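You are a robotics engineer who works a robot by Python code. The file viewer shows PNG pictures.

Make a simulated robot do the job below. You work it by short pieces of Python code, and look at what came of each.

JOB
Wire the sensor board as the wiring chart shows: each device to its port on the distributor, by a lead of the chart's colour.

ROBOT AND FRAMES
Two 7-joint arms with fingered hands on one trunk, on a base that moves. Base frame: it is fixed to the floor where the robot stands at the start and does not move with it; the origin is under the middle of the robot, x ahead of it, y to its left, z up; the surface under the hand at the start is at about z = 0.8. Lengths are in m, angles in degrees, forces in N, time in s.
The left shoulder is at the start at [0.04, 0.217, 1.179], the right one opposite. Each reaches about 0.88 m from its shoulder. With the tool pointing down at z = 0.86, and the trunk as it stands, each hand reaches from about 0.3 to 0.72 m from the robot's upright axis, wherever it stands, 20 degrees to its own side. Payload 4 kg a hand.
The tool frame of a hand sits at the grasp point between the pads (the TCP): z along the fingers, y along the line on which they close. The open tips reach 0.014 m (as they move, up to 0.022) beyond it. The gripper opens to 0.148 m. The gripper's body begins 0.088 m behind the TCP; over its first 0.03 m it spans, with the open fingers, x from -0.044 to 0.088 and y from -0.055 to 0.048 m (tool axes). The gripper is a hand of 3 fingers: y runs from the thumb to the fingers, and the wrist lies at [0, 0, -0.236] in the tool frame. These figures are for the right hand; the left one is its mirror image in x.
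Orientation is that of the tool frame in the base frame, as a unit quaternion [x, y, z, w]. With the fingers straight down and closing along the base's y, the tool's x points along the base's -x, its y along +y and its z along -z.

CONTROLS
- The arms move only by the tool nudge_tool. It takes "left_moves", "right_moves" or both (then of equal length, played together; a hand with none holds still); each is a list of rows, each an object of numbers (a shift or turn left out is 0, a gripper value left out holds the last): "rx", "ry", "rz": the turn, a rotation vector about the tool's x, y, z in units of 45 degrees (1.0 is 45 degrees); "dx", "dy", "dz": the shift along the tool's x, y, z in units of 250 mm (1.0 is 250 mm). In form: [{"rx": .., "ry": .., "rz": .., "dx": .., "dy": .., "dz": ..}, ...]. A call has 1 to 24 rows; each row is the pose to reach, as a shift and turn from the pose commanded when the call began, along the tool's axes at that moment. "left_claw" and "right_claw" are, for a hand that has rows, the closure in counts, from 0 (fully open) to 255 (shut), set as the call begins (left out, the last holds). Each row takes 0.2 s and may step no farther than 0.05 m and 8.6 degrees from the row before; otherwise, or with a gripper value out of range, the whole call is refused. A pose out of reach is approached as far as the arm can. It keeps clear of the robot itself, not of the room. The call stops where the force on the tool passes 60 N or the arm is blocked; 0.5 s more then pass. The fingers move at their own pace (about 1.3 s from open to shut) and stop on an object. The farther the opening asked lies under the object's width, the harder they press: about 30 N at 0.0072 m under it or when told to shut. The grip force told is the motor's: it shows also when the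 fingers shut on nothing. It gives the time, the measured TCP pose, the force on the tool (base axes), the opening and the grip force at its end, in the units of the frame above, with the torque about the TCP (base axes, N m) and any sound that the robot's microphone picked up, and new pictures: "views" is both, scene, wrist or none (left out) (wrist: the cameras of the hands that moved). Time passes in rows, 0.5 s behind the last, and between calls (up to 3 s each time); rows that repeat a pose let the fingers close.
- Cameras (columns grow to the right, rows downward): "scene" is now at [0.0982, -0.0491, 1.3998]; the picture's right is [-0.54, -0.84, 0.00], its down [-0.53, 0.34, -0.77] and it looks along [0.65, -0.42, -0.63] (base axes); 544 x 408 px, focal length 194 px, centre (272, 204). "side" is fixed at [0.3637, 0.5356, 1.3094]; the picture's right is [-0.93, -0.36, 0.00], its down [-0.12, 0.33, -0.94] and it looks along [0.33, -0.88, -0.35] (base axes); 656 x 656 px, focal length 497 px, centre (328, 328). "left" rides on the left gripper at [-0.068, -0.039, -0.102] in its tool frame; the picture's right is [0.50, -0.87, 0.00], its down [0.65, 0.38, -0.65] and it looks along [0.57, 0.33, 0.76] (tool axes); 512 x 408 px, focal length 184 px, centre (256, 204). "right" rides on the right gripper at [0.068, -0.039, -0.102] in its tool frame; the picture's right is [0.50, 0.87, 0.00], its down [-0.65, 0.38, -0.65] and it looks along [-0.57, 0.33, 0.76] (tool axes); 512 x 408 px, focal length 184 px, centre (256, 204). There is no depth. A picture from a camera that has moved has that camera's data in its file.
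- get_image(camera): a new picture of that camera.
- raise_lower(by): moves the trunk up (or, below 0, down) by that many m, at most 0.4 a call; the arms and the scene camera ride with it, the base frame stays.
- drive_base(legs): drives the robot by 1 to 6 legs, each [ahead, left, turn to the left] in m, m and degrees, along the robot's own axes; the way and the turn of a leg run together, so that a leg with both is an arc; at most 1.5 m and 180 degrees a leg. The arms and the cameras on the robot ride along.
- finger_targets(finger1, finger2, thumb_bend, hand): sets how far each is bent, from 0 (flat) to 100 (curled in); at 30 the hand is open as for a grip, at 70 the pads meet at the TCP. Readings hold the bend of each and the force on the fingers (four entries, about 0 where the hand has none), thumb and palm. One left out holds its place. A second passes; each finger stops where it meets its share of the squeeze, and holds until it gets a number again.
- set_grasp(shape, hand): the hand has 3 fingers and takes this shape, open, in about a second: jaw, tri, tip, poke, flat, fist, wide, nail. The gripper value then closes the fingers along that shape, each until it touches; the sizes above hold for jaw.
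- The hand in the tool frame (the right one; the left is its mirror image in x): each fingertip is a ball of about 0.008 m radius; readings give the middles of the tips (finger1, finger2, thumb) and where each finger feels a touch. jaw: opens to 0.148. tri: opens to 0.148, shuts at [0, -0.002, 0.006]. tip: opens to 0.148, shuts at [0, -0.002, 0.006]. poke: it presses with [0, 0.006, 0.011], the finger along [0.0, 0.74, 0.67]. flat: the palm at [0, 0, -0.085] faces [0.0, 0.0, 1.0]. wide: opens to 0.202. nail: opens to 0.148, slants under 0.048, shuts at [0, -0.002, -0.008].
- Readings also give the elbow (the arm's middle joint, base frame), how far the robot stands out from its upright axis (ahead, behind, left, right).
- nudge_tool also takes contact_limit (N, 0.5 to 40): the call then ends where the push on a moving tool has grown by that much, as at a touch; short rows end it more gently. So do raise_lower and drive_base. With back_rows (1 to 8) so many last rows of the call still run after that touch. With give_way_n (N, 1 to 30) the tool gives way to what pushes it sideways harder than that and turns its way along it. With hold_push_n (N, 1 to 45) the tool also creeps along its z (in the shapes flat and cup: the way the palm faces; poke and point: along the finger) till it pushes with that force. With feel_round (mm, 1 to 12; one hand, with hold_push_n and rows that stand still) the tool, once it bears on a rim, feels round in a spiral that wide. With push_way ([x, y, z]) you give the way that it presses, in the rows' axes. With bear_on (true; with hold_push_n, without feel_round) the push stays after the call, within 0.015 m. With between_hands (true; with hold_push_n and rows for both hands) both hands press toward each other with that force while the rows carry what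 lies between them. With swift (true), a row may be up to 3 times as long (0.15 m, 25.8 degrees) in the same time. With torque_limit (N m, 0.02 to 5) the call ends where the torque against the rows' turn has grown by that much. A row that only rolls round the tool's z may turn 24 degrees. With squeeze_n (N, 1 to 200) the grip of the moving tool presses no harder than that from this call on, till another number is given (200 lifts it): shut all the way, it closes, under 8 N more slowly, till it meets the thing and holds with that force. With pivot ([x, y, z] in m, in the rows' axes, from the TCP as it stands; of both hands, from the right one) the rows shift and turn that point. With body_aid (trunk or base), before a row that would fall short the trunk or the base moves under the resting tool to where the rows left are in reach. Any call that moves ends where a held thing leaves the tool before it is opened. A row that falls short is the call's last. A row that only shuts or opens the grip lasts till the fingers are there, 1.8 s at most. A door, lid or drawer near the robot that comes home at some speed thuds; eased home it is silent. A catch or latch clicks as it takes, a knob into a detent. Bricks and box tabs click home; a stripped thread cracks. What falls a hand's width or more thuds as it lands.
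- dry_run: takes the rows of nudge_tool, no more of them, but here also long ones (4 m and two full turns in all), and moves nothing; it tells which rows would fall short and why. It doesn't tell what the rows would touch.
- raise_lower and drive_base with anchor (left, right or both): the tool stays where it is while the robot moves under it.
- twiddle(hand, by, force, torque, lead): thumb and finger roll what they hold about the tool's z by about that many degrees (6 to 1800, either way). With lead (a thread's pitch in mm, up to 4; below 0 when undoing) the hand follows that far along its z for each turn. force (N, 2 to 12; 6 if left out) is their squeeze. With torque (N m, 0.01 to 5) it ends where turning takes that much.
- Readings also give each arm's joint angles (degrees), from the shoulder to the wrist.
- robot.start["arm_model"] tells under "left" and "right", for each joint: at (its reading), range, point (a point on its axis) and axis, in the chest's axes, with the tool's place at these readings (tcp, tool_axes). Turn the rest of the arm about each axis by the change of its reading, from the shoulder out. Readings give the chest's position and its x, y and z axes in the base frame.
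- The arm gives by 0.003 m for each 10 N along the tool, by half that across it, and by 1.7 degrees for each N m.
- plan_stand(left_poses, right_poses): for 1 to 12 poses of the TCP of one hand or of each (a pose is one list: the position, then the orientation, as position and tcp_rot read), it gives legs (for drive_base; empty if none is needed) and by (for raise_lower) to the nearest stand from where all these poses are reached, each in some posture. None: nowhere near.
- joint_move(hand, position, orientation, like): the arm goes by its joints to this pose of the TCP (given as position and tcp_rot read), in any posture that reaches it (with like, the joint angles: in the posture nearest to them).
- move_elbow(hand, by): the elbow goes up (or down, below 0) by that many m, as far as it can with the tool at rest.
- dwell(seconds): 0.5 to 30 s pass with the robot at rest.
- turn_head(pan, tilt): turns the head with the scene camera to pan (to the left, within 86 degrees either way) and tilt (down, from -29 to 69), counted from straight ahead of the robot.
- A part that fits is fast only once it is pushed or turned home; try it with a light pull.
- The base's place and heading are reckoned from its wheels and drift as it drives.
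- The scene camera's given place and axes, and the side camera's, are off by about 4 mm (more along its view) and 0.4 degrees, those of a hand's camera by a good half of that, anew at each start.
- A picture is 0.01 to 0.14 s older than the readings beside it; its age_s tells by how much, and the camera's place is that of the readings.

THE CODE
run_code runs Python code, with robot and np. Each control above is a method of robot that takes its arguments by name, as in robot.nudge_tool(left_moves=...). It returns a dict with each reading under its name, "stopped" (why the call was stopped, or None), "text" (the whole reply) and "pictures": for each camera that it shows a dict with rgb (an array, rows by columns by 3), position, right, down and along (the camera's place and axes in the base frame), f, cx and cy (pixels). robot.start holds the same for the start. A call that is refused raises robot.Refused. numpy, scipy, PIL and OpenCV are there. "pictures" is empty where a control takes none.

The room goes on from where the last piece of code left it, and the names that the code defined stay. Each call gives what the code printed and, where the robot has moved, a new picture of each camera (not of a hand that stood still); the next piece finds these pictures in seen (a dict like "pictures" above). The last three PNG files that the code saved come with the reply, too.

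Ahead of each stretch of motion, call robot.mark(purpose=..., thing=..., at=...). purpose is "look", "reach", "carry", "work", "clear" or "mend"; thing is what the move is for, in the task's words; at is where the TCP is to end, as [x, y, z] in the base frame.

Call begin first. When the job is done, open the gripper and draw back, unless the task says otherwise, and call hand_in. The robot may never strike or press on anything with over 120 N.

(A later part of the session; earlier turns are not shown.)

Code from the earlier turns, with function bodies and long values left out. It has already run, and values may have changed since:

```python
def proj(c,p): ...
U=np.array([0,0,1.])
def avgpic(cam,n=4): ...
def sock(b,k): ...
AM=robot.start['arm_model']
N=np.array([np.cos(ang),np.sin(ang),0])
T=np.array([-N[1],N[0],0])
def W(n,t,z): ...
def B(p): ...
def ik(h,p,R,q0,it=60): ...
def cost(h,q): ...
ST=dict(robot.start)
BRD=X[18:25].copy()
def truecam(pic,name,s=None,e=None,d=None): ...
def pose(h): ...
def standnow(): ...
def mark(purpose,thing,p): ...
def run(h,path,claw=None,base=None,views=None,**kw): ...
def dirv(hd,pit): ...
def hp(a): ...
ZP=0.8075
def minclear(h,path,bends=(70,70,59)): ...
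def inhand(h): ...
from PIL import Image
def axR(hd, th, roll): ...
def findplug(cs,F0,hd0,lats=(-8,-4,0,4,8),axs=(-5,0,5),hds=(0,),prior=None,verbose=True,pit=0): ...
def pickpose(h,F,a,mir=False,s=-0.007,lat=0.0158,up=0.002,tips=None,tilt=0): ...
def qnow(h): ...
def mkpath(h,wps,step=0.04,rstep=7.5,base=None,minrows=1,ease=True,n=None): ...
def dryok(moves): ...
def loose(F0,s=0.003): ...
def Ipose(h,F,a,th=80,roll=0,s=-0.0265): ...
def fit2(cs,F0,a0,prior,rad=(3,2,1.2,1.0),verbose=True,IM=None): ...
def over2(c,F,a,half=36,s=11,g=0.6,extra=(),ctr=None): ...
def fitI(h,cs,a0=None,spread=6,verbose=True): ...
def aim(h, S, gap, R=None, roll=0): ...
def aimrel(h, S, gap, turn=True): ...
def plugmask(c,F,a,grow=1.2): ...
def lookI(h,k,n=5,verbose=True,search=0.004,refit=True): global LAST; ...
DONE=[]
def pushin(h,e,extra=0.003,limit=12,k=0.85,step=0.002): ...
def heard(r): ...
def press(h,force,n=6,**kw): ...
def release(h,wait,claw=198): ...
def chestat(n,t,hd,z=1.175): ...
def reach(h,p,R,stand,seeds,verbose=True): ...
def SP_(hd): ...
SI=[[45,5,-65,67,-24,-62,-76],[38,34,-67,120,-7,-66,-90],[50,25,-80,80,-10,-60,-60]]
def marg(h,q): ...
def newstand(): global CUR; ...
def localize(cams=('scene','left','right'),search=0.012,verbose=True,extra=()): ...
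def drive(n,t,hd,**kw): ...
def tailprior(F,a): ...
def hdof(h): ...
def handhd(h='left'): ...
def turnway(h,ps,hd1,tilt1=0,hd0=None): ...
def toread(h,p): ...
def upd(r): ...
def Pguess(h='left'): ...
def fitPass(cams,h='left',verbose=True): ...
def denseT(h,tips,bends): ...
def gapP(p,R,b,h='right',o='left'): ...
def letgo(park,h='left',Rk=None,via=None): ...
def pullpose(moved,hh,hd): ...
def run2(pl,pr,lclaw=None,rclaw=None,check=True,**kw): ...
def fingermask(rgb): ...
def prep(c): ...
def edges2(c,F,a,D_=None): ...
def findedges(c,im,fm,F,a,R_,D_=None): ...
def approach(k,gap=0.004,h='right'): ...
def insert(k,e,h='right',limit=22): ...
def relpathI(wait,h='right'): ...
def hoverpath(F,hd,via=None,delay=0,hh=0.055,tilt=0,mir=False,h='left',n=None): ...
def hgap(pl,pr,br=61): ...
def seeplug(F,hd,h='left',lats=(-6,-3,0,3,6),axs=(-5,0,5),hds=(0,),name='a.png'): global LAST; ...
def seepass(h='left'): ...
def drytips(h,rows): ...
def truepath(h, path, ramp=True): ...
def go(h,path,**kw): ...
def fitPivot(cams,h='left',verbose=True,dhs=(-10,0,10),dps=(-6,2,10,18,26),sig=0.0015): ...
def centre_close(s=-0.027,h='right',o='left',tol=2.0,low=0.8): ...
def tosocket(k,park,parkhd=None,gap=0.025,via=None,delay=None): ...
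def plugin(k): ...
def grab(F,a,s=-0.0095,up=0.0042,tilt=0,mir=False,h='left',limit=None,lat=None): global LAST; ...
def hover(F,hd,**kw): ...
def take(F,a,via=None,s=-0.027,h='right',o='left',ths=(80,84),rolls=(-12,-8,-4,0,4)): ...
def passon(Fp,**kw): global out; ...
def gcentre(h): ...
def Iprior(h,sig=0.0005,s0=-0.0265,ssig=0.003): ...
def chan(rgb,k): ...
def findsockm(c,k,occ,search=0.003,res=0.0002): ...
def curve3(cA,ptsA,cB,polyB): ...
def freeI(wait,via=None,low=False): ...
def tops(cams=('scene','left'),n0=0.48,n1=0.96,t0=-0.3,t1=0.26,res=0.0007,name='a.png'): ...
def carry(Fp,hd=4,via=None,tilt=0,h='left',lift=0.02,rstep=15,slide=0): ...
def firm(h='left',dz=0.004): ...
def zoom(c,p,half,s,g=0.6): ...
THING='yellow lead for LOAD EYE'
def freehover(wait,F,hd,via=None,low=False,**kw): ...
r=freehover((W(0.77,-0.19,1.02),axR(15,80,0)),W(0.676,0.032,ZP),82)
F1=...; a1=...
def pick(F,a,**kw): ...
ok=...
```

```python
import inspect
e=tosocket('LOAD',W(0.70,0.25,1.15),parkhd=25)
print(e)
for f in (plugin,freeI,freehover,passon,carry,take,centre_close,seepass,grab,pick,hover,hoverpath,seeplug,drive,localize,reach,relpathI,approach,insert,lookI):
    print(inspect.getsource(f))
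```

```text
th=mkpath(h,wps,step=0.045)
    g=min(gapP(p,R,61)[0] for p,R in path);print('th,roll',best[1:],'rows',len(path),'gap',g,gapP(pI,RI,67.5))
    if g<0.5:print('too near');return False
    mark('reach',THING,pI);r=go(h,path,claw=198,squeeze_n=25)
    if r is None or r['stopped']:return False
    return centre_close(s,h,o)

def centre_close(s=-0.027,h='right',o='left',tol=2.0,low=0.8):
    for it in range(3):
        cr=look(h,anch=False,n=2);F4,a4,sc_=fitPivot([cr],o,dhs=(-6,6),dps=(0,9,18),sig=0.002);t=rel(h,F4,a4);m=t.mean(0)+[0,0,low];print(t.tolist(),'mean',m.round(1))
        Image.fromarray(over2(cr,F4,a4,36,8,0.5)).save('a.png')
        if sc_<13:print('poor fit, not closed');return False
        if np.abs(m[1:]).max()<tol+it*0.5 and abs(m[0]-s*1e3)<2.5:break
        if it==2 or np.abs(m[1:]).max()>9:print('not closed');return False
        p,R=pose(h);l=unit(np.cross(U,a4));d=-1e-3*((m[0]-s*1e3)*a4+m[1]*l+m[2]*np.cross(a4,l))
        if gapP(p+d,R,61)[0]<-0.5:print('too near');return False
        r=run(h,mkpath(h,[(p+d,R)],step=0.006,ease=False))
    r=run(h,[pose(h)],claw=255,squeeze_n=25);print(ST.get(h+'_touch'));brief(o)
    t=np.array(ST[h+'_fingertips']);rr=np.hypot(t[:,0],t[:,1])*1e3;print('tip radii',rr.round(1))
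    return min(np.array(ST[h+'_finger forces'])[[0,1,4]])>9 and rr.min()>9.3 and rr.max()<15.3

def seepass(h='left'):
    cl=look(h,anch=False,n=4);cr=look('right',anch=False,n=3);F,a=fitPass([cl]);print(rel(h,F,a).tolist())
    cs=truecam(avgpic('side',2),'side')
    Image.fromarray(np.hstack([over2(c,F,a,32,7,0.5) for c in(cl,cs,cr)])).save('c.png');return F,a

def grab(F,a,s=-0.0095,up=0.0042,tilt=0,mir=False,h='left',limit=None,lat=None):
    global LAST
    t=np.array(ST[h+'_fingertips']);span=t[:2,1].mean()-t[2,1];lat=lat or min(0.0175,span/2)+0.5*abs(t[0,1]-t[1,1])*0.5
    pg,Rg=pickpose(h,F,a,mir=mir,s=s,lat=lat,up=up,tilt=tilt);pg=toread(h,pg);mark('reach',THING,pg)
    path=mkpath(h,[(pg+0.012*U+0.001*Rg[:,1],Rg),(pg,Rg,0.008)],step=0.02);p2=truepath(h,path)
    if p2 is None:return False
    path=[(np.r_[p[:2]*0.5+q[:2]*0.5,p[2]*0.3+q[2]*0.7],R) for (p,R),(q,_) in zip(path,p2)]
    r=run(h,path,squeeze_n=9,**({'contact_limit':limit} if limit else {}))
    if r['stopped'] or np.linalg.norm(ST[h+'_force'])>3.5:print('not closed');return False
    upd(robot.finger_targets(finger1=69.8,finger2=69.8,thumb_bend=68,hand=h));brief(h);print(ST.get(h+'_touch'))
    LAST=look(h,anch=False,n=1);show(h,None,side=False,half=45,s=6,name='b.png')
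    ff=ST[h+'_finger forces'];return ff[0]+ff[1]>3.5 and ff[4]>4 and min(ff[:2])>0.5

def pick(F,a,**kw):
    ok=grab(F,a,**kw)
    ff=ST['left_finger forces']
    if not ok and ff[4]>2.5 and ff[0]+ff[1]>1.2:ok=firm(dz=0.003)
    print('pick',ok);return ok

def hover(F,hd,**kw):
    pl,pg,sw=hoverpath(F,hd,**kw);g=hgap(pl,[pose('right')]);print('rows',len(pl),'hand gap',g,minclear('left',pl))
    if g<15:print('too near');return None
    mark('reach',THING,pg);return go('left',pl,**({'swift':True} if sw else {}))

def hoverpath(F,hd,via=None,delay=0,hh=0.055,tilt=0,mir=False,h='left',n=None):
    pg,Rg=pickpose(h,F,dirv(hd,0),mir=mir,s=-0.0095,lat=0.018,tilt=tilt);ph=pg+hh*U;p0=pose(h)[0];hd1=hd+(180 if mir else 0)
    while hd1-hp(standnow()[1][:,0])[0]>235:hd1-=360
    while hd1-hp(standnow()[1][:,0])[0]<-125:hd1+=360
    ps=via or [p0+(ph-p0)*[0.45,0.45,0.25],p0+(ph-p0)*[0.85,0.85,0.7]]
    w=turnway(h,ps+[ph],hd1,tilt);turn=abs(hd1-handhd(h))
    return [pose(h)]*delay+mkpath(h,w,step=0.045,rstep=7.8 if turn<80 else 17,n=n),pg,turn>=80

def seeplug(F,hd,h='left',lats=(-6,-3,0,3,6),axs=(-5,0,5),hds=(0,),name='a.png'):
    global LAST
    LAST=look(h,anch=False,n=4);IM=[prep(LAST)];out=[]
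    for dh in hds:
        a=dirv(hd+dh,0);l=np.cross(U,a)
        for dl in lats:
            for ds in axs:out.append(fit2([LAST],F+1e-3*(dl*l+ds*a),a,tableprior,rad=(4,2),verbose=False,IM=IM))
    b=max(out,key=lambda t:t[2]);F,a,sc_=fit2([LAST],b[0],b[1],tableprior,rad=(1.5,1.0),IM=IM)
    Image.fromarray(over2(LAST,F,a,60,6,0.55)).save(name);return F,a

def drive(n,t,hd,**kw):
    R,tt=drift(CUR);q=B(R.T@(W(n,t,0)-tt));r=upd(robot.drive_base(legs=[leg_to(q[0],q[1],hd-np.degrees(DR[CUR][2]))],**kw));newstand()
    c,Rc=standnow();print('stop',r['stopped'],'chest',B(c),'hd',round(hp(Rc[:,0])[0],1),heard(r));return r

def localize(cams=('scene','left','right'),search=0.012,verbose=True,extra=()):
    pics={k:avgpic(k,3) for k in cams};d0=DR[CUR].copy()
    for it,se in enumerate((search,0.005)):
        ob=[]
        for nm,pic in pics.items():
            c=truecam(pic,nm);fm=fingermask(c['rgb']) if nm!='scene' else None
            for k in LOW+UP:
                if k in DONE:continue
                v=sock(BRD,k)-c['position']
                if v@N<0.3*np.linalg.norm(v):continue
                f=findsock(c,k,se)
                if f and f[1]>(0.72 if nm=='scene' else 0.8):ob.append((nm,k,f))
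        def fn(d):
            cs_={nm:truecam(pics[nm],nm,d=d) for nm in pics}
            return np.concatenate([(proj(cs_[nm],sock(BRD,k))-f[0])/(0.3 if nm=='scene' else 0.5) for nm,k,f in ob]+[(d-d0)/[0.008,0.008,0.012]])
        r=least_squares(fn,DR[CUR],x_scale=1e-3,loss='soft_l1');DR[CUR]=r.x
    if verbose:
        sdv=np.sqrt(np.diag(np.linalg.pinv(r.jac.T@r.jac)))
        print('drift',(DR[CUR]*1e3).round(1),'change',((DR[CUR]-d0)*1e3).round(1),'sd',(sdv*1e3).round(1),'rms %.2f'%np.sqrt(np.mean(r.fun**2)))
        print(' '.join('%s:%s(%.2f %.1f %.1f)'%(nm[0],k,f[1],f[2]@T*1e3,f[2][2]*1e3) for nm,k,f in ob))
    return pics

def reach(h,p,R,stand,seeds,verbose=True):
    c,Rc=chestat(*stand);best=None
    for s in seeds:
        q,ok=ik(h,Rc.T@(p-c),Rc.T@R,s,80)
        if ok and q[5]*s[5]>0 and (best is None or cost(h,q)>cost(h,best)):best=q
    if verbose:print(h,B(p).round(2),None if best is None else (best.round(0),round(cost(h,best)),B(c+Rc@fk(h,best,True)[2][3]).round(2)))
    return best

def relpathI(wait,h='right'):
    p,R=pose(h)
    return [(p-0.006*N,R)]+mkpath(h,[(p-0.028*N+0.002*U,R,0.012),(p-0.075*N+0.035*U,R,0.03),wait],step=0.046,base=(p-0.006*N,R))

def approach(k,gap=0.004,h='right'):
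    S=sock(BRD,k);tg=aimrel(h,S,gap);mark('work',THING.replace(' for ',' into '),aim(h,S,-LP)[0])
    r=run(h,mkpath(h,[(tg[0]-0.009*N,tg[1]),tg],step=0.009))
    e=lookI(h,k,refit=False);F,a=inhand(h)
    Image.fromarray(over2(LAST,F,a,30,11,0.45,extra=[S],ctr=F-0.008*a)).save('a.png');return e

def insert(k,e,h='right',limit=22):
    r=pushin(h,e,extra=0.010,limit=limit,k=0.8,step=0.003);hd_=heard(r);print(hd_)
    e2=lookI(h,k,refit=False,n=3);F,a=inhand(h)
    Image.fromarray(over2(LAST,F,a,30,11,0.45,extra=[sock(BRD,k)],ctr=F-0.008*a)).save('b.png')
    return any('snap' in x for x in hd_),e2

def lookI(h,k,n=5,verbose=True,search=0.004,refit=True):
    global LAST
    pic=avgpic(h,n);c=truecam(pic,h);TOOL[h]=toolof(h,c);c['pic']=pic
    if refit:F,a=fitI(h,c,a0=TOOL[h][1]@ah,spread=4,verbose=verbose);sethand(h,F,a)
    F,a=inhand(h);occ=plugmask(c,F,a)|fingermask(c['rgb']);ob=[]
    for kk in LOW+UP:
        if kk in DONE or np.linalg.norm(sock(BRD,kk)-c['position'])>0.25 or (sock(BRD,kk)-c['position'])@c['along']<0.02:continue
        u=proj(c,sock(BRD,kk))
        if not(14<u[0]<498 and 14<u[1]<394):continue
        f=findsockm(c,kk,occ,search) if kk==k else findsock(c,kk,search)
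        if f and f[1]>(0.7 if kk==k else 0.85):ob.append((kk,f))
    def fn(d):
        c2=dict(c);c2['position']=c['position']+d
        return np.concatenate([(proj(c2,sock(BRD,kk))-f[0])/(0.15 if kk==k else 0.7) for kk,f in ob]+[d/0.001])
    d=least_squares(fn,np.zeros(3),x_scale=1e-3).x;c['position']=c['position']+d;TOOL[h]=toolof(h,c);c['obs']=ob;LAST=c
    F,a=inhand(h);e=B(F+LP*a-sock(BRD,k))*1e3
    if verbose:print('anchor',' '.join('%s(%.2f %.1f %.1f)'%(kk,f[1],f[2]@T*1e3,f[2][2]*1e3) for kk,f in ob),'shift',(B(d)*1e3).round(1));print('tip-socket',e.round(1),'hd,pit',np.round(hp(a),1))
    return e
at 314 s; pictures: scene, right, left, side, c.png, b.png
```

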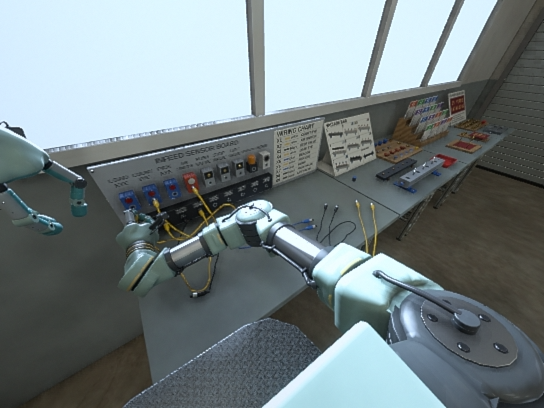

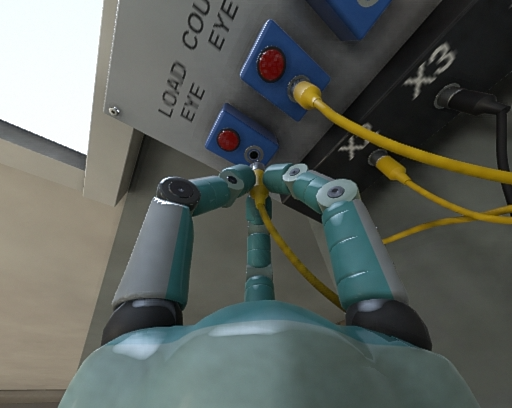

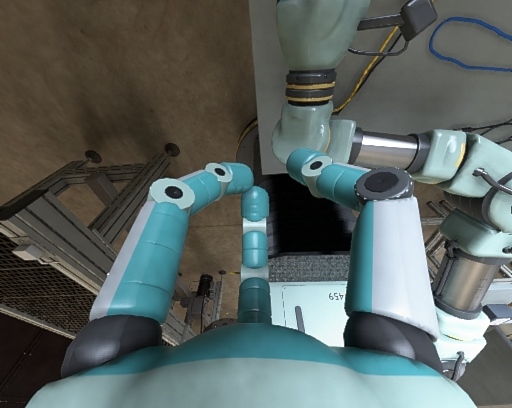

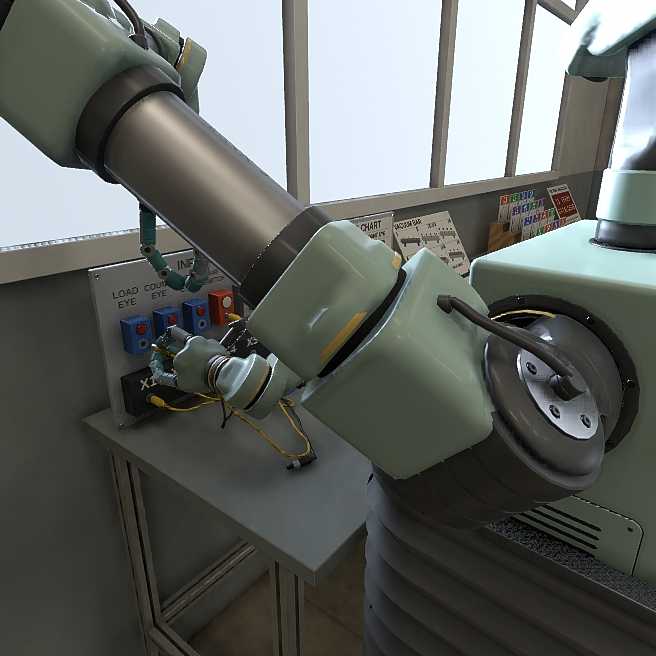

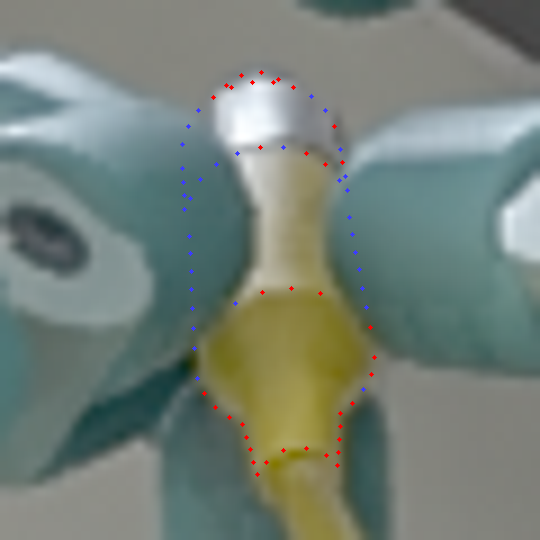

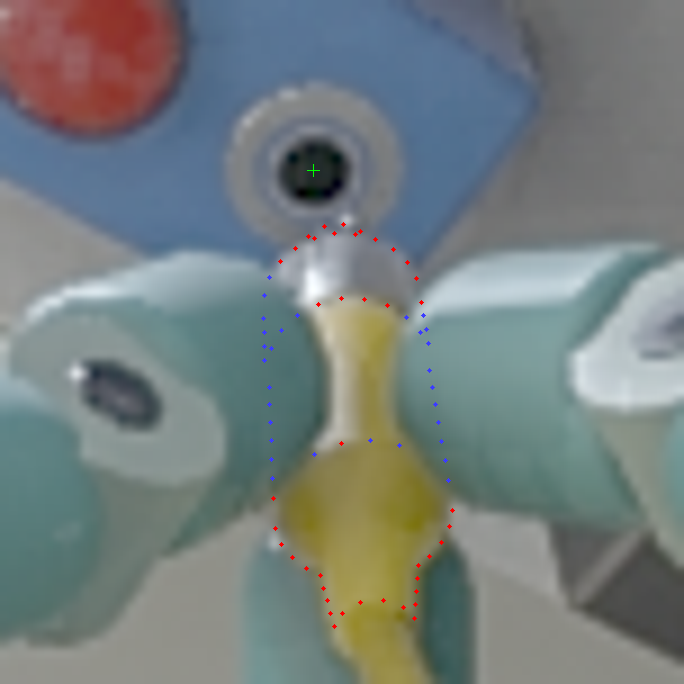

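```python
print(e, hp(inhand('right')[1]), ST['right_finger forces'], ST['right_force'])
```

```text
[-22.209  -2.094  -0.005] (np.float64(-0.3893174824860036), np.float64(-0.46127629840167206)) [22.6, 23.2, 0.0, 0.0, 23.1, 0.0] [0.6, -1.2, 0.4]
at 314 s; pictures: none, as the robot has not moved
```

```python
ok=plugin('LOAD');print(ok,DONE)
```

```text
t 314.9 stop: None | right B [0.912 0.175 0.969] F [-0.2 -0.2 -0.1] Tq [-0.01 -0.03  0.01] w 0.011 gf 25.1 bend [69.0, 67.0, 67.0] ff [22.5, 23.3, 0.1, 0.0, 23.2, 0.0]
   tips [[0.0098, 0.0057, 0.0053], [-0.0117, 0.0063, 0.005], [0.0012, -0.0124, 0.005]] q [76.4, 1.7, -102.7, 80.7, 17.2, -96.7, -50.0]
anchor LOAD(0.88 0.6 0.4) shift [ 0.1 -0.6 -0.4]
tip-socket [-5.1 -0.1 -0.6] hd,pit [-0.1 -0.2]
t 317.7 stop: stopped in row 9 (right hand): the force on the tool changed by as much as was asked; the commanded pose now lies on the row's line, as far along as the tool got | right B [0.928 0.176 0.97 ] F [-7.2 -3.3 -0.2] Tq [ 0.01 -0.04 -0.06] w 0.0124 gf 25.2 bend [69.0, 68.0, 67.0] ff [25.9, 26.0, 0.0, 0.1, 26.1, 0.0]
   tips [[0.0098, 0.0057, 0.0053], [-0.0117, 0.0063, 0.005], [0.0012, -0.0124, 0.005]] q [77.1, 0.5, -103.4, 76.4, 16.2, -92.2, -51.0]
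['heard: snap']
anchor LOAD(0.81 1.0 0.8) shift [ 0.1 -0.9 -0.8]
tip-socket [ 9.4  0.6 -0.5] hd,pit [ 0.3 -0.1]
True ['X1', 'X3', 'X4', 'COUNT', 'X2', 'AIR', 'LOAD']
at 318 s; pictures: scene, right, side, a.png, b.png
```

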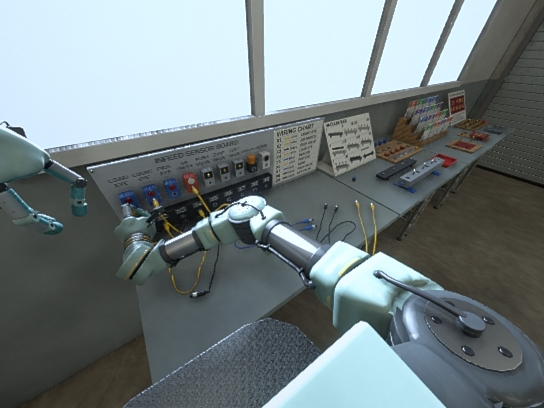

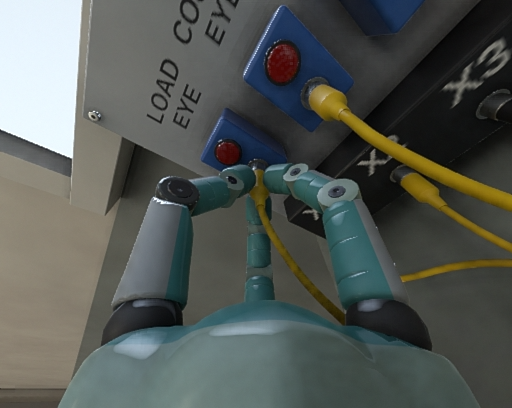

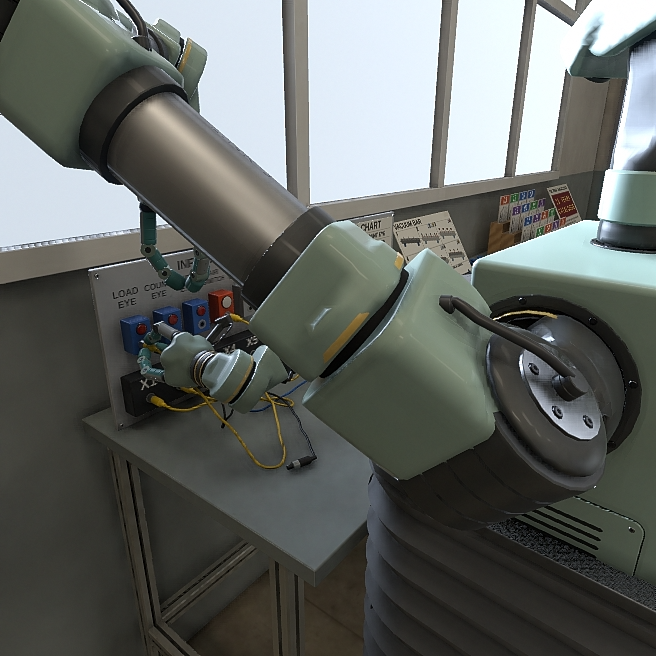

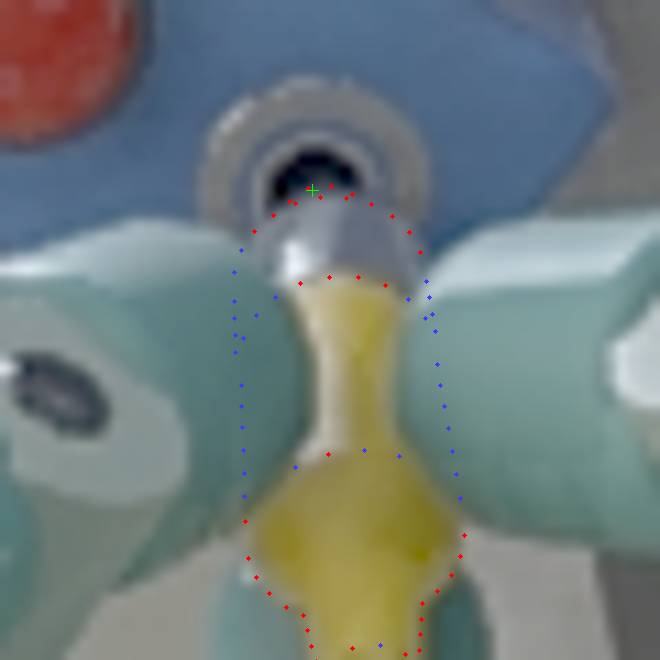

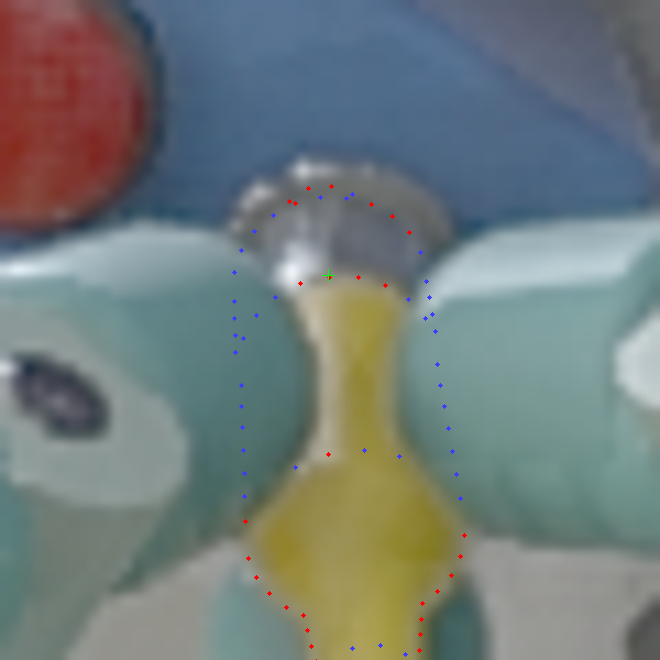

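```python
r=freeI((W(0.77,-0.05,1.01),axR(15,80,0)),via=[(W(0.79,0.12,1.015),axR(5,80,0))])
tops(('scene','left'),0.46,0.96,-0.75,0.26,res=0.001)
```

```text
cmd corr [-0.4  0.4  0.9]
t 320.7 stop: None | right B [ 0.771 -0.053  1.011] F [ 0.8  0.4 -0.5] Tq [ 0.01  0.03 -0.02] w 0.0341 gf 0.0 bend [61.0, 61.0, 61.0] ff [0.0, 0.1, 0.0, 0.1, 0.0, 0.0]
   tips [[0.0214, 0.013, 0.0062], [-0.0216, 0.0121, 0.0066], [0.0001, -0.024, 0.0056]] q [81.3, 55.0, -102.2, 132.9, 8.4, -72.1, -63.1]
hand gap 85 []
at 321 s; pictures: scene, right, side
```

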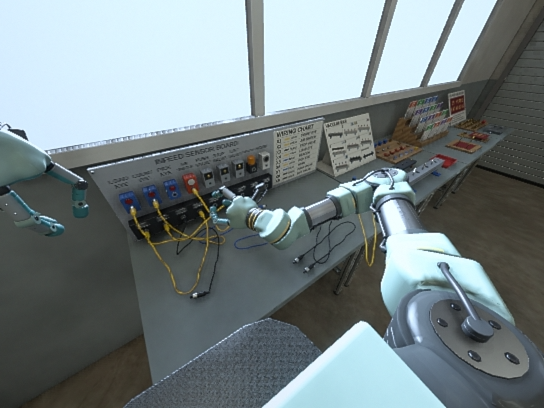

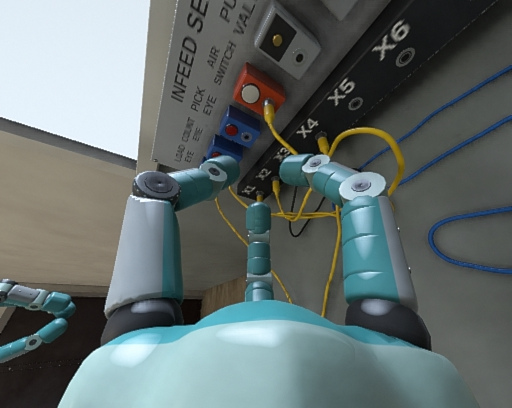

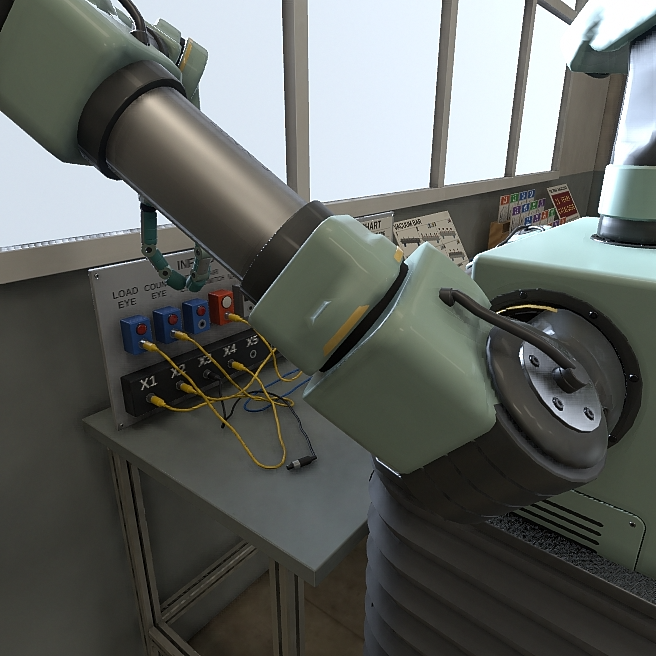

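```python
print(SI)
tops(('scene',),0.46,0.96,-0.75,0.26,res=0.0009,name='a.png')
im=Image.open('a.png');print(im.size);im.save('t1.png')
tops(('right',),0.46,0.96,-0.75,0.26,res=0.0009,name='t2.png')
```

```text
[[45, 5, -65, 67, -24, -62, -76], [38, 34, -67, 120, -7, -66, -90], [50, 25, -80, 80, -10, -60, -60]]
(1123, 556)
at 321 s; pictures: a.png, t1.png, t2.png
```

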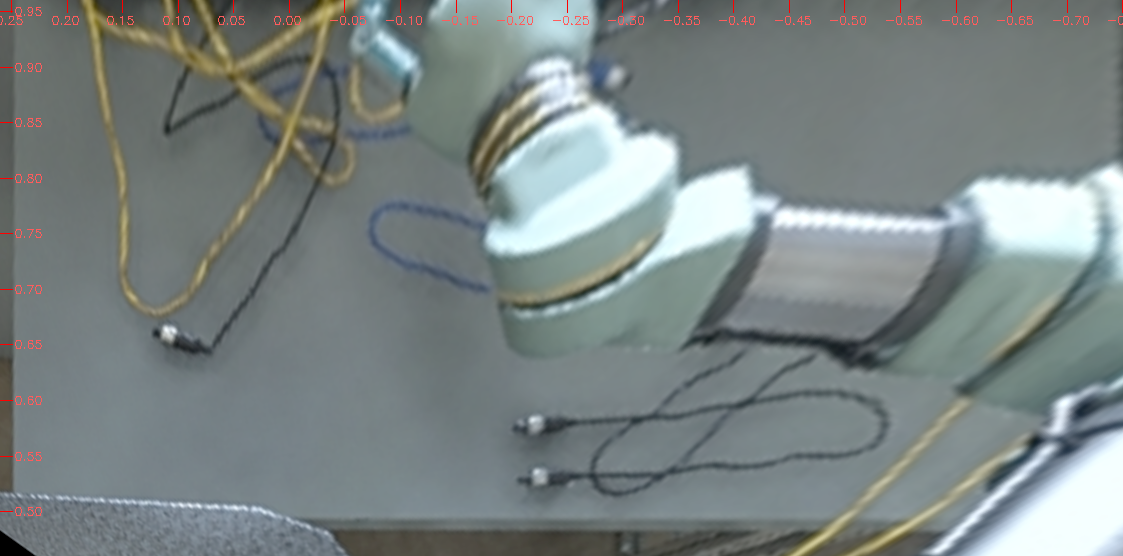

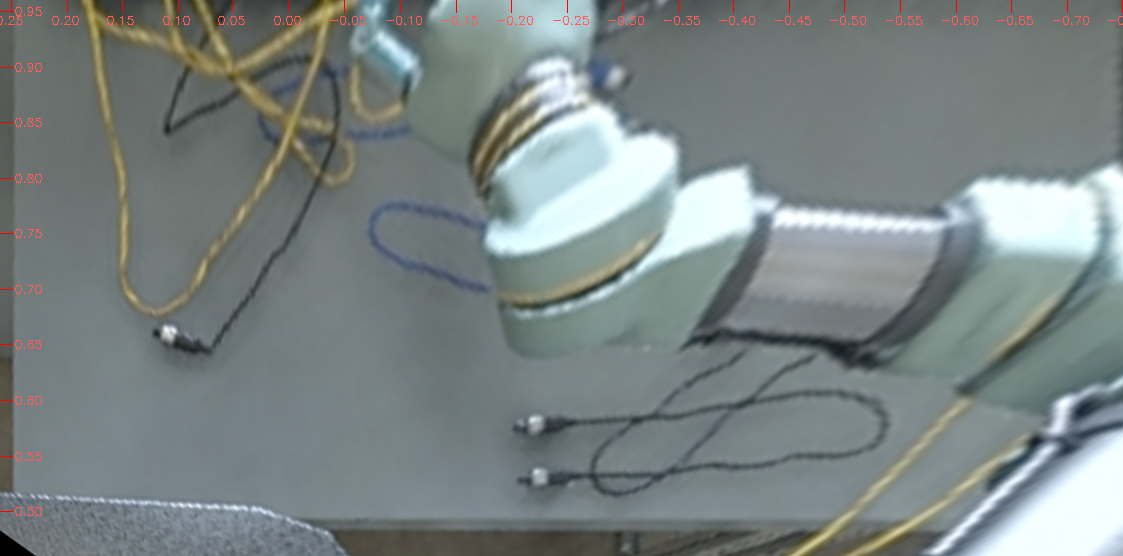

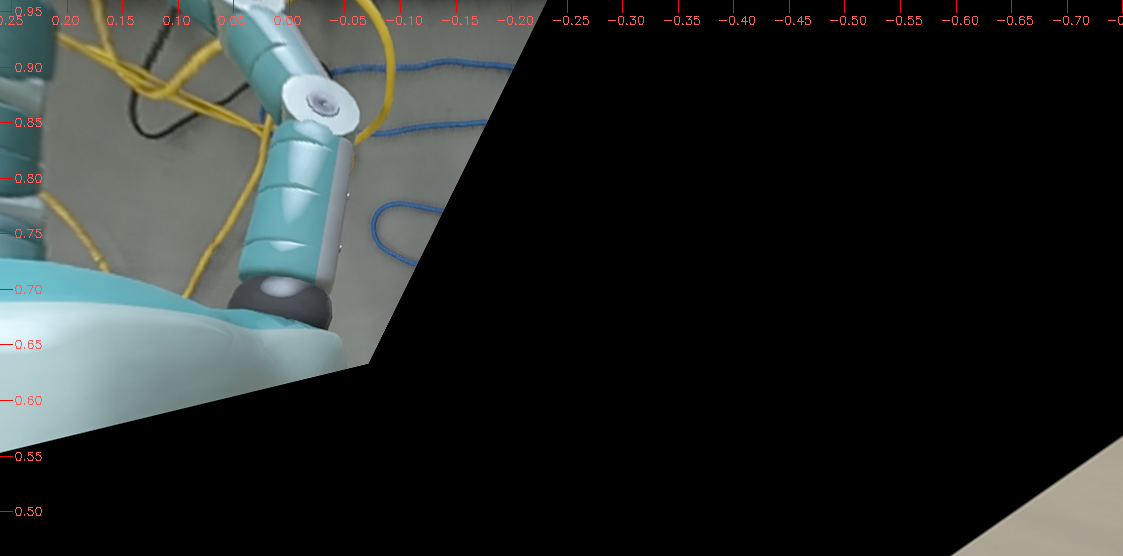

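```python
tipsL=np.array(ST['left_fingertips']);print(tipsL)
picks={'B1f':(0.895,-0.285,-95,-9),'B1n':(0.845,-0.29,-95,0),'B2a':(0.69,-0.40,-107,0),'B2b':(0.655,-0.385,-107,0),'K2a':(0.578,-0.222,90,0),'K2b':(0.53,-0.228,90,0),'K3a':(0.725,-0.53,-58,0),'K3b':(0.685,-0.56,-58,0),'Y4a':(0.66,-0.66,-50,0),'Y4b':(0.60,-0.70,-50,0),'K1a':(0.66,0.107,72,0)}
SI2=SI+[list(qnow('right')),[77,0.5,-103,76,16,-92,-51]]
def feas(st):
    o=[]
    for k,(n,t,hd,ti) in picks.items():
        p,R=pickpose('left',W(n,t,ZP),dirv(hd,0),s=-0.0095,lat=0.018,tilt=ti);q=reach('left',p,R,st,SP_(hd-st[2]),False)
        o.append('%s:%s'%(k,'--' if q is None else '%d'%cost('left',q)))
    for k in ['X5','X6','X7','X8','X9','PICK','PUSH','STOP','LIFT','BEACON','HORN']:
        p,R=Ipose('right',sock(BRD,k),N);q=reach('right',p,R,st,SI2,False)
        o.append('%s:%s'%(k,'--' if q is None else '%d'%cost('right',q)))
    print(st,' '.join(o))
for tb in (-0.08,-0.22,-0.28,-0.33,-0.38,-0.43):
    for hd in (0,-6):feas((0.215,tb,hd))
```

```text
[[-0.009  0.005  0.005]
 [ 0.008  0.005  0.006]
 [ 0.    -0.032  0.006]]
(0.215, -0.08, 0) B1f:-- B1n:-- B2a:-- B2b:-- K2a:12 K2b:10 K3a:-- K3b:-- Y4a:-- Y4b:-- K1a:29 X5:32 X6:41 X7:50 X8:50 X9:45 PICK:14 PUSH:35 STOP:45 LIFT:45 BEACON:44 HORN:45
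(0.215, -0.08, -6) B1f:-- B1n:-- B2a:-- B2b:-- K2a:18 K2b:15 K3a:-- K3b:-- Y4a:-- Y4b:-- K1a:24 X5:24 X6:34 X7:42 X8:45 X9:44 PICK:6 PUSH:28 STOP:37 LIFT:46 BEACON:49 HORN:45
(0.215, -0.22, 0) B1f:-- B1n:-- B2a:4 B2b:9 K2a:29 K2b:21 K3a:-- K3b:-- Y4a:-- Y4b:-- K1a:32 X5:8 X6:20 X7:30 X8:40 X9:49 PICK:-- PUSH:13 STOP:24 LIFT:34 BEACON:44 HORN:46
(0.215, -0.22, -6) B1f:-- B1n:-- B2a:13 B2b:17 K2a:24 K2b:17 K3a:-- K3b:-- Y4a:-- Y4b:-- K1a:27 X5:-- X6:12 X7:23 X8:33 X9:41 PICK:-- PUSH:5 STOP:16 LIFT:27 BEACON:36 HORN:45
(0.215, -0.28, 0) B1f:-- B1n:-- B2a:15 B2b:20 K2a:22 K2b:14 K3a:-- K3b:-- Y4a:-- Y4b:-- K1a:36 X5:-- X6:9 X7:21 X8:31 X9:41 PICK:-- PUSH:1 STOP:14 LIFT:25 BEACON:35 HORN:45
(0.215, -0.28, -6) B1f:-- B1n:4 B2a:23 B2b:27 K2a:17 K2b:9 K3a:-- K3b:-- Y4a:-- Y4b:-- K1a:32 X5:-- X6:-- X7:13 X8:24 X9:33 PICK:-- PUSH:-- STOP:6 LIFT:17 BEACON:27 HORN:37
(0.215, -0.33, 0) B1f:-- B1n:-- B2a:23 B2b:27 K2a:17 K2b:9 K3a:-- K3b:-- Y4a:-- Y4b:-- K1a:42 X5:-- X6:-- X7:12 X8:24 X9:34 PICK:-- PUSH:-- STOP:4 LIFT:17 BEACON:27 HORN:37
(0.215, -0.33, -6) B1f:-- B1n:6 B2a:30 B2b:34 K2a:12 K2b:4 K3a:8 K3b:6 Y4a:-- Y4b:-- K1a:38 X5:-- X6:-- X7:3 X8:16 X9:26 PICK:-- PUSH:-- STOP:-- LIFT:9 BEACON:20 HORN:30
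(0.215, -0.38, 0) B1f:-- B1n:-- B2a:29 B2b:34 K2a:14 K2b:5 K3a:9 K3b:7 Y4a:-- Y4b:-- K1a:43 X5:-- X6:-- X7:0 X8:15 X9:26 PICK:-- PUSH:-- STOP:-- LIFT:8 BEACON:19 HORN:30
(0.215, -0.38, -6) B1f:-- B1n:5 B2a:32 B2b:39 K2a:9 K2b:1 K3a:18 K3b:15 Y4a:-- Y4b:-- K1a:41 X5:-- X6:-- X7:-- X8:7 X9:19 PICK:-- PUSH:-- STOP:-- LIFT:-- BEACON:11 HORN:22
(0.215, -0.43, 0) B1f:-- B1n:-- B2a:30 B2b:33 K2a:13 K2b:3 K3a:18 K3b:16 Y4a:-- Y4b:-- K1a:42 X5:-- X6:-- X7:-- X8:5 X9:18 PICK:-- PUSH:-- STOP:-- LIFT:-- BEACON:11 HORN:22
(0.215, -0.43, -6) B1f:-- B1n:3 B2a:31 B2b:37 K2a:8 K2b:-- K3a:27 K3b:24 Y4a:7 Y4b:1 K1a:40 X5:-- X6:-- X7:-- X8:-- X9:10 PICK:-- PUSH:-- STOP:-- LIFT:-- BEACON:2 HORN:14
at 321 s; pictures: none, as the robot has not moved
```

```python
print({k:v for k,v in ST.items() if 'stand' in k or 'chest' in k or 'out' in k})
def feas2(st,items,socks):
    o=[]
    for k,(n,t,hd,ti) in items.items():
        p,R=pickpose('left',W(n,t,ZP),dirv(hd,0),s=-0.0095,lat=0.018,tilt=ti);q=reach('left',p,R,st,SP_(hd-st[2]),False)
        c,Rc=chestat(*st);sh=c+Rc@np.array(AM['left']['point'][1]) if 'point' in AM['left'] else c
        o.append('%s:%s(%.3f)'%(k,'--' if q is None else '%d'%cost('left',q),np.linalg.norm(p-0.236*R[:,2]-sh)))
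    for k in socks:
        p,R=Ipose('right',sock(BRD,k),N);q=reach('right',p,R,st,SI2,False)
        o.append('%s:%s'%(k,'--' if q is None else '%d'%cost('right',q)))
    print(st,' '.join(o))
print(AM['left'].keys())
it={'f0':(0.895,-0.285,-95,0),'f8':(0.895,-0.285,-95,8),'n0':(0.845,-0.29,-95,0),'K3a':picks['K3a'],'K2b':picks['K2b']}
for tb in (-0.28,-0.33,-0.38):
    for hd in (-6,-10,-14):
        for z in (1.175,1.10):feas2((0.215,tb,hd,z),it,['X7','X8','X9','HORN'])
```

```text
{'stands out': [0.593, 0.276, 0.423, 0.568], 'chest position': [0.2516, 0.0704, 1.1544], 'chest axes': [[0.9377, -0.3475, -0.0044], [0.3475, 0.9377, 0.0004], [0.004, -0.002, 1.0]], "right joints allow a turn about the tool's z of": [330.0, -140.0], "left joints allow a turn about the tool's z of": [130.0, -220.0], 'left hand out of reach, approached as far as the arm can': 'row 8 (row 8: joint 5, 7 at its end (1 is at the shoulder); short by 0.005 m and 5.0 degrees)'}
dict_keys(['at', 'range', 'point', 'axis', 'slides', 'tcp', 'tool_axes'])
(0.215, -0.28, -6, 1.175) f0:--(0.672) f8:--(0.666) n0:4(0.628) K3a:--(0.646) K2b:9(0.317) X7:13 X8:24 X9:33 HORN:37
(0.215, -0.28, -6, 1.1) f0:--(0.662) f8:--(0.656) n0:5(0.617) K3a:--(0.636) K2b:5(0.295) X7:16 X8:26 X9:36 HORN:38
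(0.215, -0.28, -10, 1.175) f0:--(0.657) f8:--(0.650) n0:10(0.612) K3a:3(0.632) K2b:7(0.303) X7:8 X8:19 X9:28 HORN:32
(0.215, -0.28, -10, 1.1) f0:--(0.647) f8:--(0.640) n0:10(0.601) K3a:5(0.622) K2b:2(0.281) X7:11 X8:22 X9:31 HORN:33
(0.215, -0.28, -14, 1.175) f0:--(0.642) f8:--(0.635) n0:16(0.597) K3a:10(0.618) K2b:4(0.289) X7:2 X8:14 X9:23 HORN:27
(0.215, -0.28, -14, 1.1) f0:--(0.631) f8:--(0.625) n0:15(0.586) K3a:12(0.607) K2b:--(0.266) X7:6 X8:17 X9:26 HORN:28
(0.215, -0.33, -6, 1.175) f0:--(0.658) f8:--(0.654) n0:6(0.612) K3a:8(0.612) K2b:4(0.293) X7:3 X8:16 X9:26 HORN:30
(0.215, -0.33, -6, 1.1) f0:--(0.648) f8:--(0.644) n0:6(0.602) K3a:10(0.602) K2b:0(0.269) X7:8 X8:19 X9:29 HORN:31
(0.215, -0.33, -10, 1.175) f0:--(0.643) f8:--(0.639) n0:11(0.597) K3a:15(0.598) K2b:2(0.279) X7:-- X8:11 X9:21 HORN:25
(0.215, -0.33, -10, 1.1) f0:--(0.633) f8:--(0.629) n0:10(0.586) K3a:16(0.587) K2b:--(0.254) X7:2 X8:14 X9:24 HORN:26
(0.215, -0.33, -14, 1.175) f0:--(0.628) f8:--(0.624) n0:16(0.582) K3a:21(0.584) K2b:--(0.265) X7:-- X8:5 X9:16 HORN:20
(0.215, -0.33, -14, 1.1) f0:--(0.617) f8:--(0.613) n0:14(0.571) K3a:22(0.573) K2b:--(0.239) X7:-- X8:9 X9:19 HORN:21
(0.215, -0.38, -6, 1.175) f0:--(0.648) f8:--(0.647) n0:5(0.601) K3a:18(0.581) K2b:1(0.276) X7:-- X8:7 X9:19 HORN:22
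(0.215, -0.38, -6, 1.1) f0:--(0.638) f8:--(0.636) n0:5(0.590) K3a:20(0.570) K2b:--(0.251) X7:-- X8:11 X9:21 HORN:24
(0.215, -0.38, -10, 1.175) f0:--(0.633) f8:--(0.632) n0:10(0.586) K3a:24(0.567) K2b:--(0.262) X7:-- X8:0 X9:13 HORN:17
(0.215, -0.38, -10, 1.1) f0:--(0.623) f8:--(0.621) n0:9(0.574) K3a:25(0.555) K2b:--(0.236) X7:-- X8:5 X9:16 HORN:18
(0.215, -0.38, -14, 1.175) f0:--(0.618) f8:--(0.617) n0:14(0.571) K3a:30(0.552) K2b:--(0.248) X7:-- X8:-- X9:8 HORN:12
(0.215, -0.38, -14, 1.1) f0:--(0.607) f8:--(0.606) n0:12(0.559) K3a:31(0.540) K2b:--(0.220) X7:-- X8:0 X9:11 HORN:13
at 321 s; pictures: none, as the robot has not moved
```

```python
print(AM['left']['range'])
for st in [(0.215,-0.33,-10,1.15),(0.215,-0.38,-14,1.12)]:
  for k in ('n0','f0'):
    n,t,hd,ti=it[k];p,R=pickpose('left',W(n,t,ZP),dirv(hd,0),s=-0.0095,lat=0.018,tilt=ti);print(k,B(p).round(3))
    c,Rc=chestat(*st)
    for s in SP_(hd-st[2])+[[90,-20,-90,30,-90,90,-120],[80,0,-60,30,-140,90,-120],[80,0,-130,30,-60,90,-150]]:
        q,ok=ik('left',Rc.T@(p-c),Rc.T@R,s,120);print('  ',ok,q.round(0))
```

```text
[[-66.0, 170.0], [-23.0, 147.0], [-147.0, 147.0], [2.0, 144.0], [-164.0, 164.0], [-164.0, 164.0], [-172.0, 172.0]]
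n0 [ 0.859 -0.281  0.815]
   True [  86.   19. -104.   58. -112.   90. -162.]
   True [  83.   19.  -98.   58. -118.   94. -163.]
   True [  90.   17. -113.   58. -101.   83. -160.]
   True [  88.   18. -110.   58. -105.   86. -161.]
   True [  76.   19.  -80.   58. -138.  106. -170.]
   True [  98.   12. -136.   58.  -74.   69. -161.]
f0 [ 0.909 -0.276  0.815]
   False [  89.   11. -121.   40.  -90.   82. -172.]
   False [  89.   11. -121.   40.  -90.   82. -172.]
   False [  89.   11. -121.   40.  -90.   82. -172.]
   False [  89.   11. -121.   40.  -90.   82. -172.]
   False [  89.   11. -121.   40.  -90.   82. -172.]
   False [  89.   11. -121.   40.  -90.   82. -172.]
n0 [ 0.859 -0.281  0.815]
   True [  90.   33. -105.   71. -112.   91. -161.]
   True [  87.   33.  -99.   71. -117.   95. -162.]
   True [  95.   31. -115.   71. -102.   84. -159.]
   True [  93.   32. -112.   71. -106.   86. -159.]
   True [  78.   33.  -80.   71. -136.  109. -169.]
   True [ 105.   24. -139.   71.  -77.   67. -159.]
f0 [ 0.909 -0.276  0.815]
   False [  95.   24. -123.   52.  -90.   82. -172.]
   False [  95.   24. -123.   52.  -90.   82. -172.]
   False [  95.   24. -123.   52.  -90.   82. -172.]
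   False [  95.   24. -123.   52.  -90.   82. -172.]
   False [  95.   24. -123.   52.  -90.   82. -172.]
   False [  95.   24. -123.   52.  -90.   82. -172.]
at 321 s; pictures: none, as the robot has not moved
```

```python
THING='blue lead for X5'
pL=pose('left')[0]-0.36*T
mark('reach',THING,pL)
r=drive(0.214,-0.215,0)
upd(robot.turn_head(pan=-8,tilt=42))
pics=localize()
c,Rc=standnow();print(B(c),hp(Rc[:,0]))
tops(('scene',),0.46,0.96,-0.75,0.26,res=0.0009,name='a.png')
```

```text
stop None chest [ 0.215 -0.222  1.156] hd -0.2 []
drift [-5.5  6.5 -7.4] change [ 0.   3.8 -1.5] sd [1.3 3.2 4.6] rms 0.44
s:X5(0.81 0.4 -0.4) s:X6(0.89 0.6 -0.8) s:X7(0.77 1.0 1.4) s:X8(0.79 0.0 -0.6) s:X9(0.87 -0.4 -0.6) s:PUSH(0.96 0.6 -0.4) s:STOP(0.98 0.2 0.0) s:LIFT(0.99 0.4 -0.6) s:BEACON(0.80 0.6 -1.0) s:HORN(0.94 -0.6 -0.2) r:X6(0.85 -1.6 1.0) r:X9(0.98 -0.4 0.4) r:BEACON(0.96 -0.4 0.0) r:HORN(0.96 -0.4 -0.2)
[ 0.215 -0.216  1.155] (np.float64(-0.25327113060469675), np.float64(-0.2406429814488473))
at 325 s; pictures: scene, right, left, side, a.png
```

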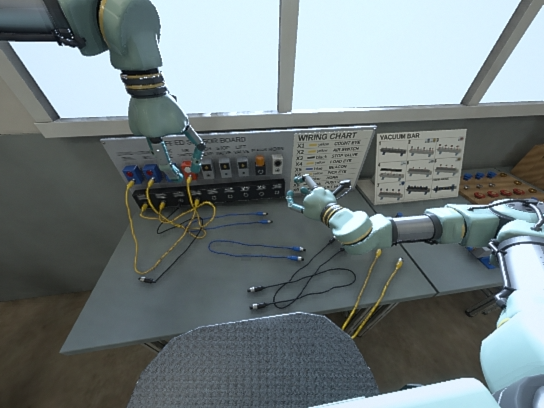

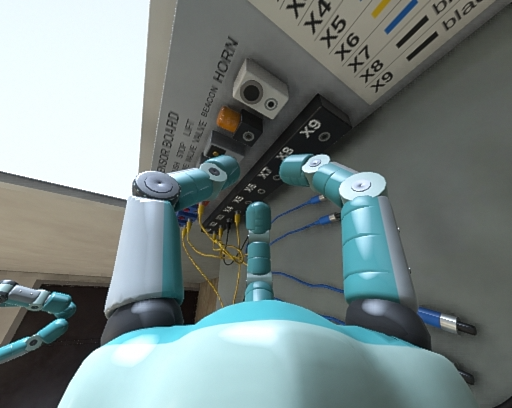

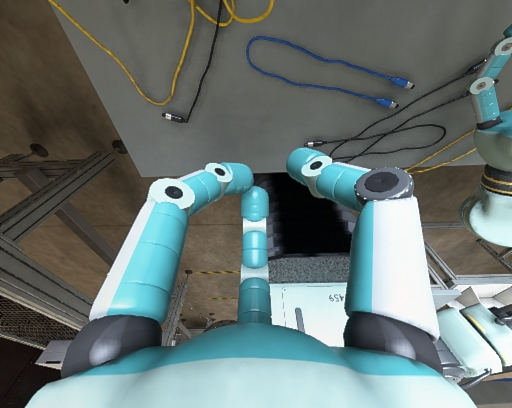

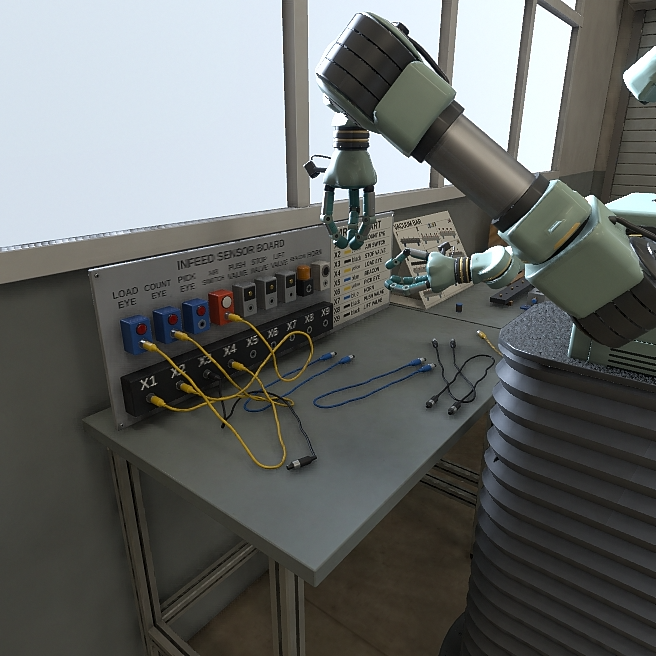

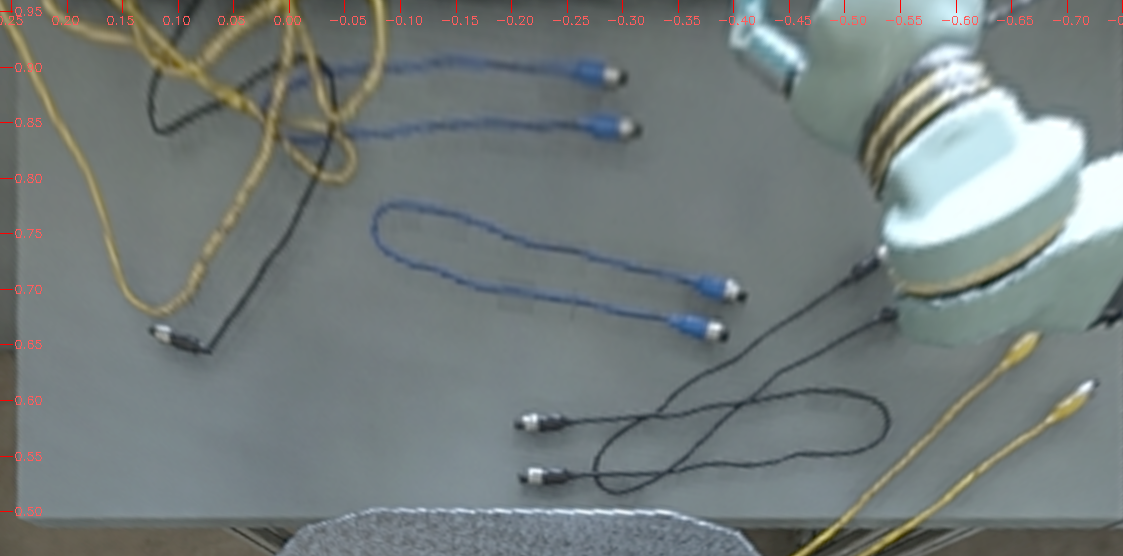

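```python
cs=truecam(avgpic('side',3),'side');cc=truecam(avgpic('scene',3),'scene');cl=truecam(avgpic('left',3),'left');cr=truecam(avgpic('right',3),'right')
Image.fromarray(np.hstack([zoom(cs,W(0.86,-0.05,0.89),80,4),zoom(cc,W(0.86,-0.05,0.89),40,8)])).save('a.png')
print(proj(cs,W(0.86,-0.05,0.89)),proj(cc,W(0.86,-0.05,0.89)))
PL={}
for k,(n,t,hd,cams) in {'B2b':(0.663,-0.385,-102,[cl,cs]),'B2a':(0.697,-0.40,-104,[cl,cs]),'B1n':(0.845,-0.305,-93,[cr,cs]),'B1f':(0.892,-0.295,-99,[cr,cs])}.items():
    o=findplug(cams,W(n,t,ZP),hd);PL[k]=o;print(k,B(o[0]).round(4),hp(o[1]))
```

```text
[272.102 358.763] [199.549 209.741]
fit F [ 0.659 -0.387  0.808] hd -105.0 pit 0.1 k 0.94 score 89.4/114 sd [0.3 0.4 0.4] [0.7 0.7] prior [0.7 0.1 0.2]
B2b [ 0.659 -0.387  0.808] (np.float64(-105.02732689125176), np.float64(0.0991537768607632))
fit F [ 0.695 -0.403  0.808] hd -108.0 pit 1.2 k 0.96 score 88.0/114 sd [0.3 0.4 0.4] [0.6 0.7] prior [0.5 1.1 0.6]
B2a [ 0.695 -0.403  0.808] (np.float64(-107.97835640843219), np.float64(1.2071278511951788))
fit F [ 0.843 -0.309  0.808] hd -95.8 pit 0.5 k 1.00 score 66.1/106 sd [0.4 0.4 0.4] [1.1 0.8] prior [0.6 0.5 1. ]
B1n [ 0.843 -0.309  0.808] (np.float64(-95.83180785304303), np.float64(0.5300569510893082))
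fit F [ 0.889 -0.296  0.808] hd -99.9 pit -0.1 k 0.99 score 63.5/106 sd [0.5 0.4 0.3] [1.3 0.9] prior [ 0.7 -0.1  0.8]
B1f [ 0.889 -0.296  0.808] (np.float64(-99.89006105398268), np.float64(-0.12084596277692183))
at 325 s; pictures: a.png
```

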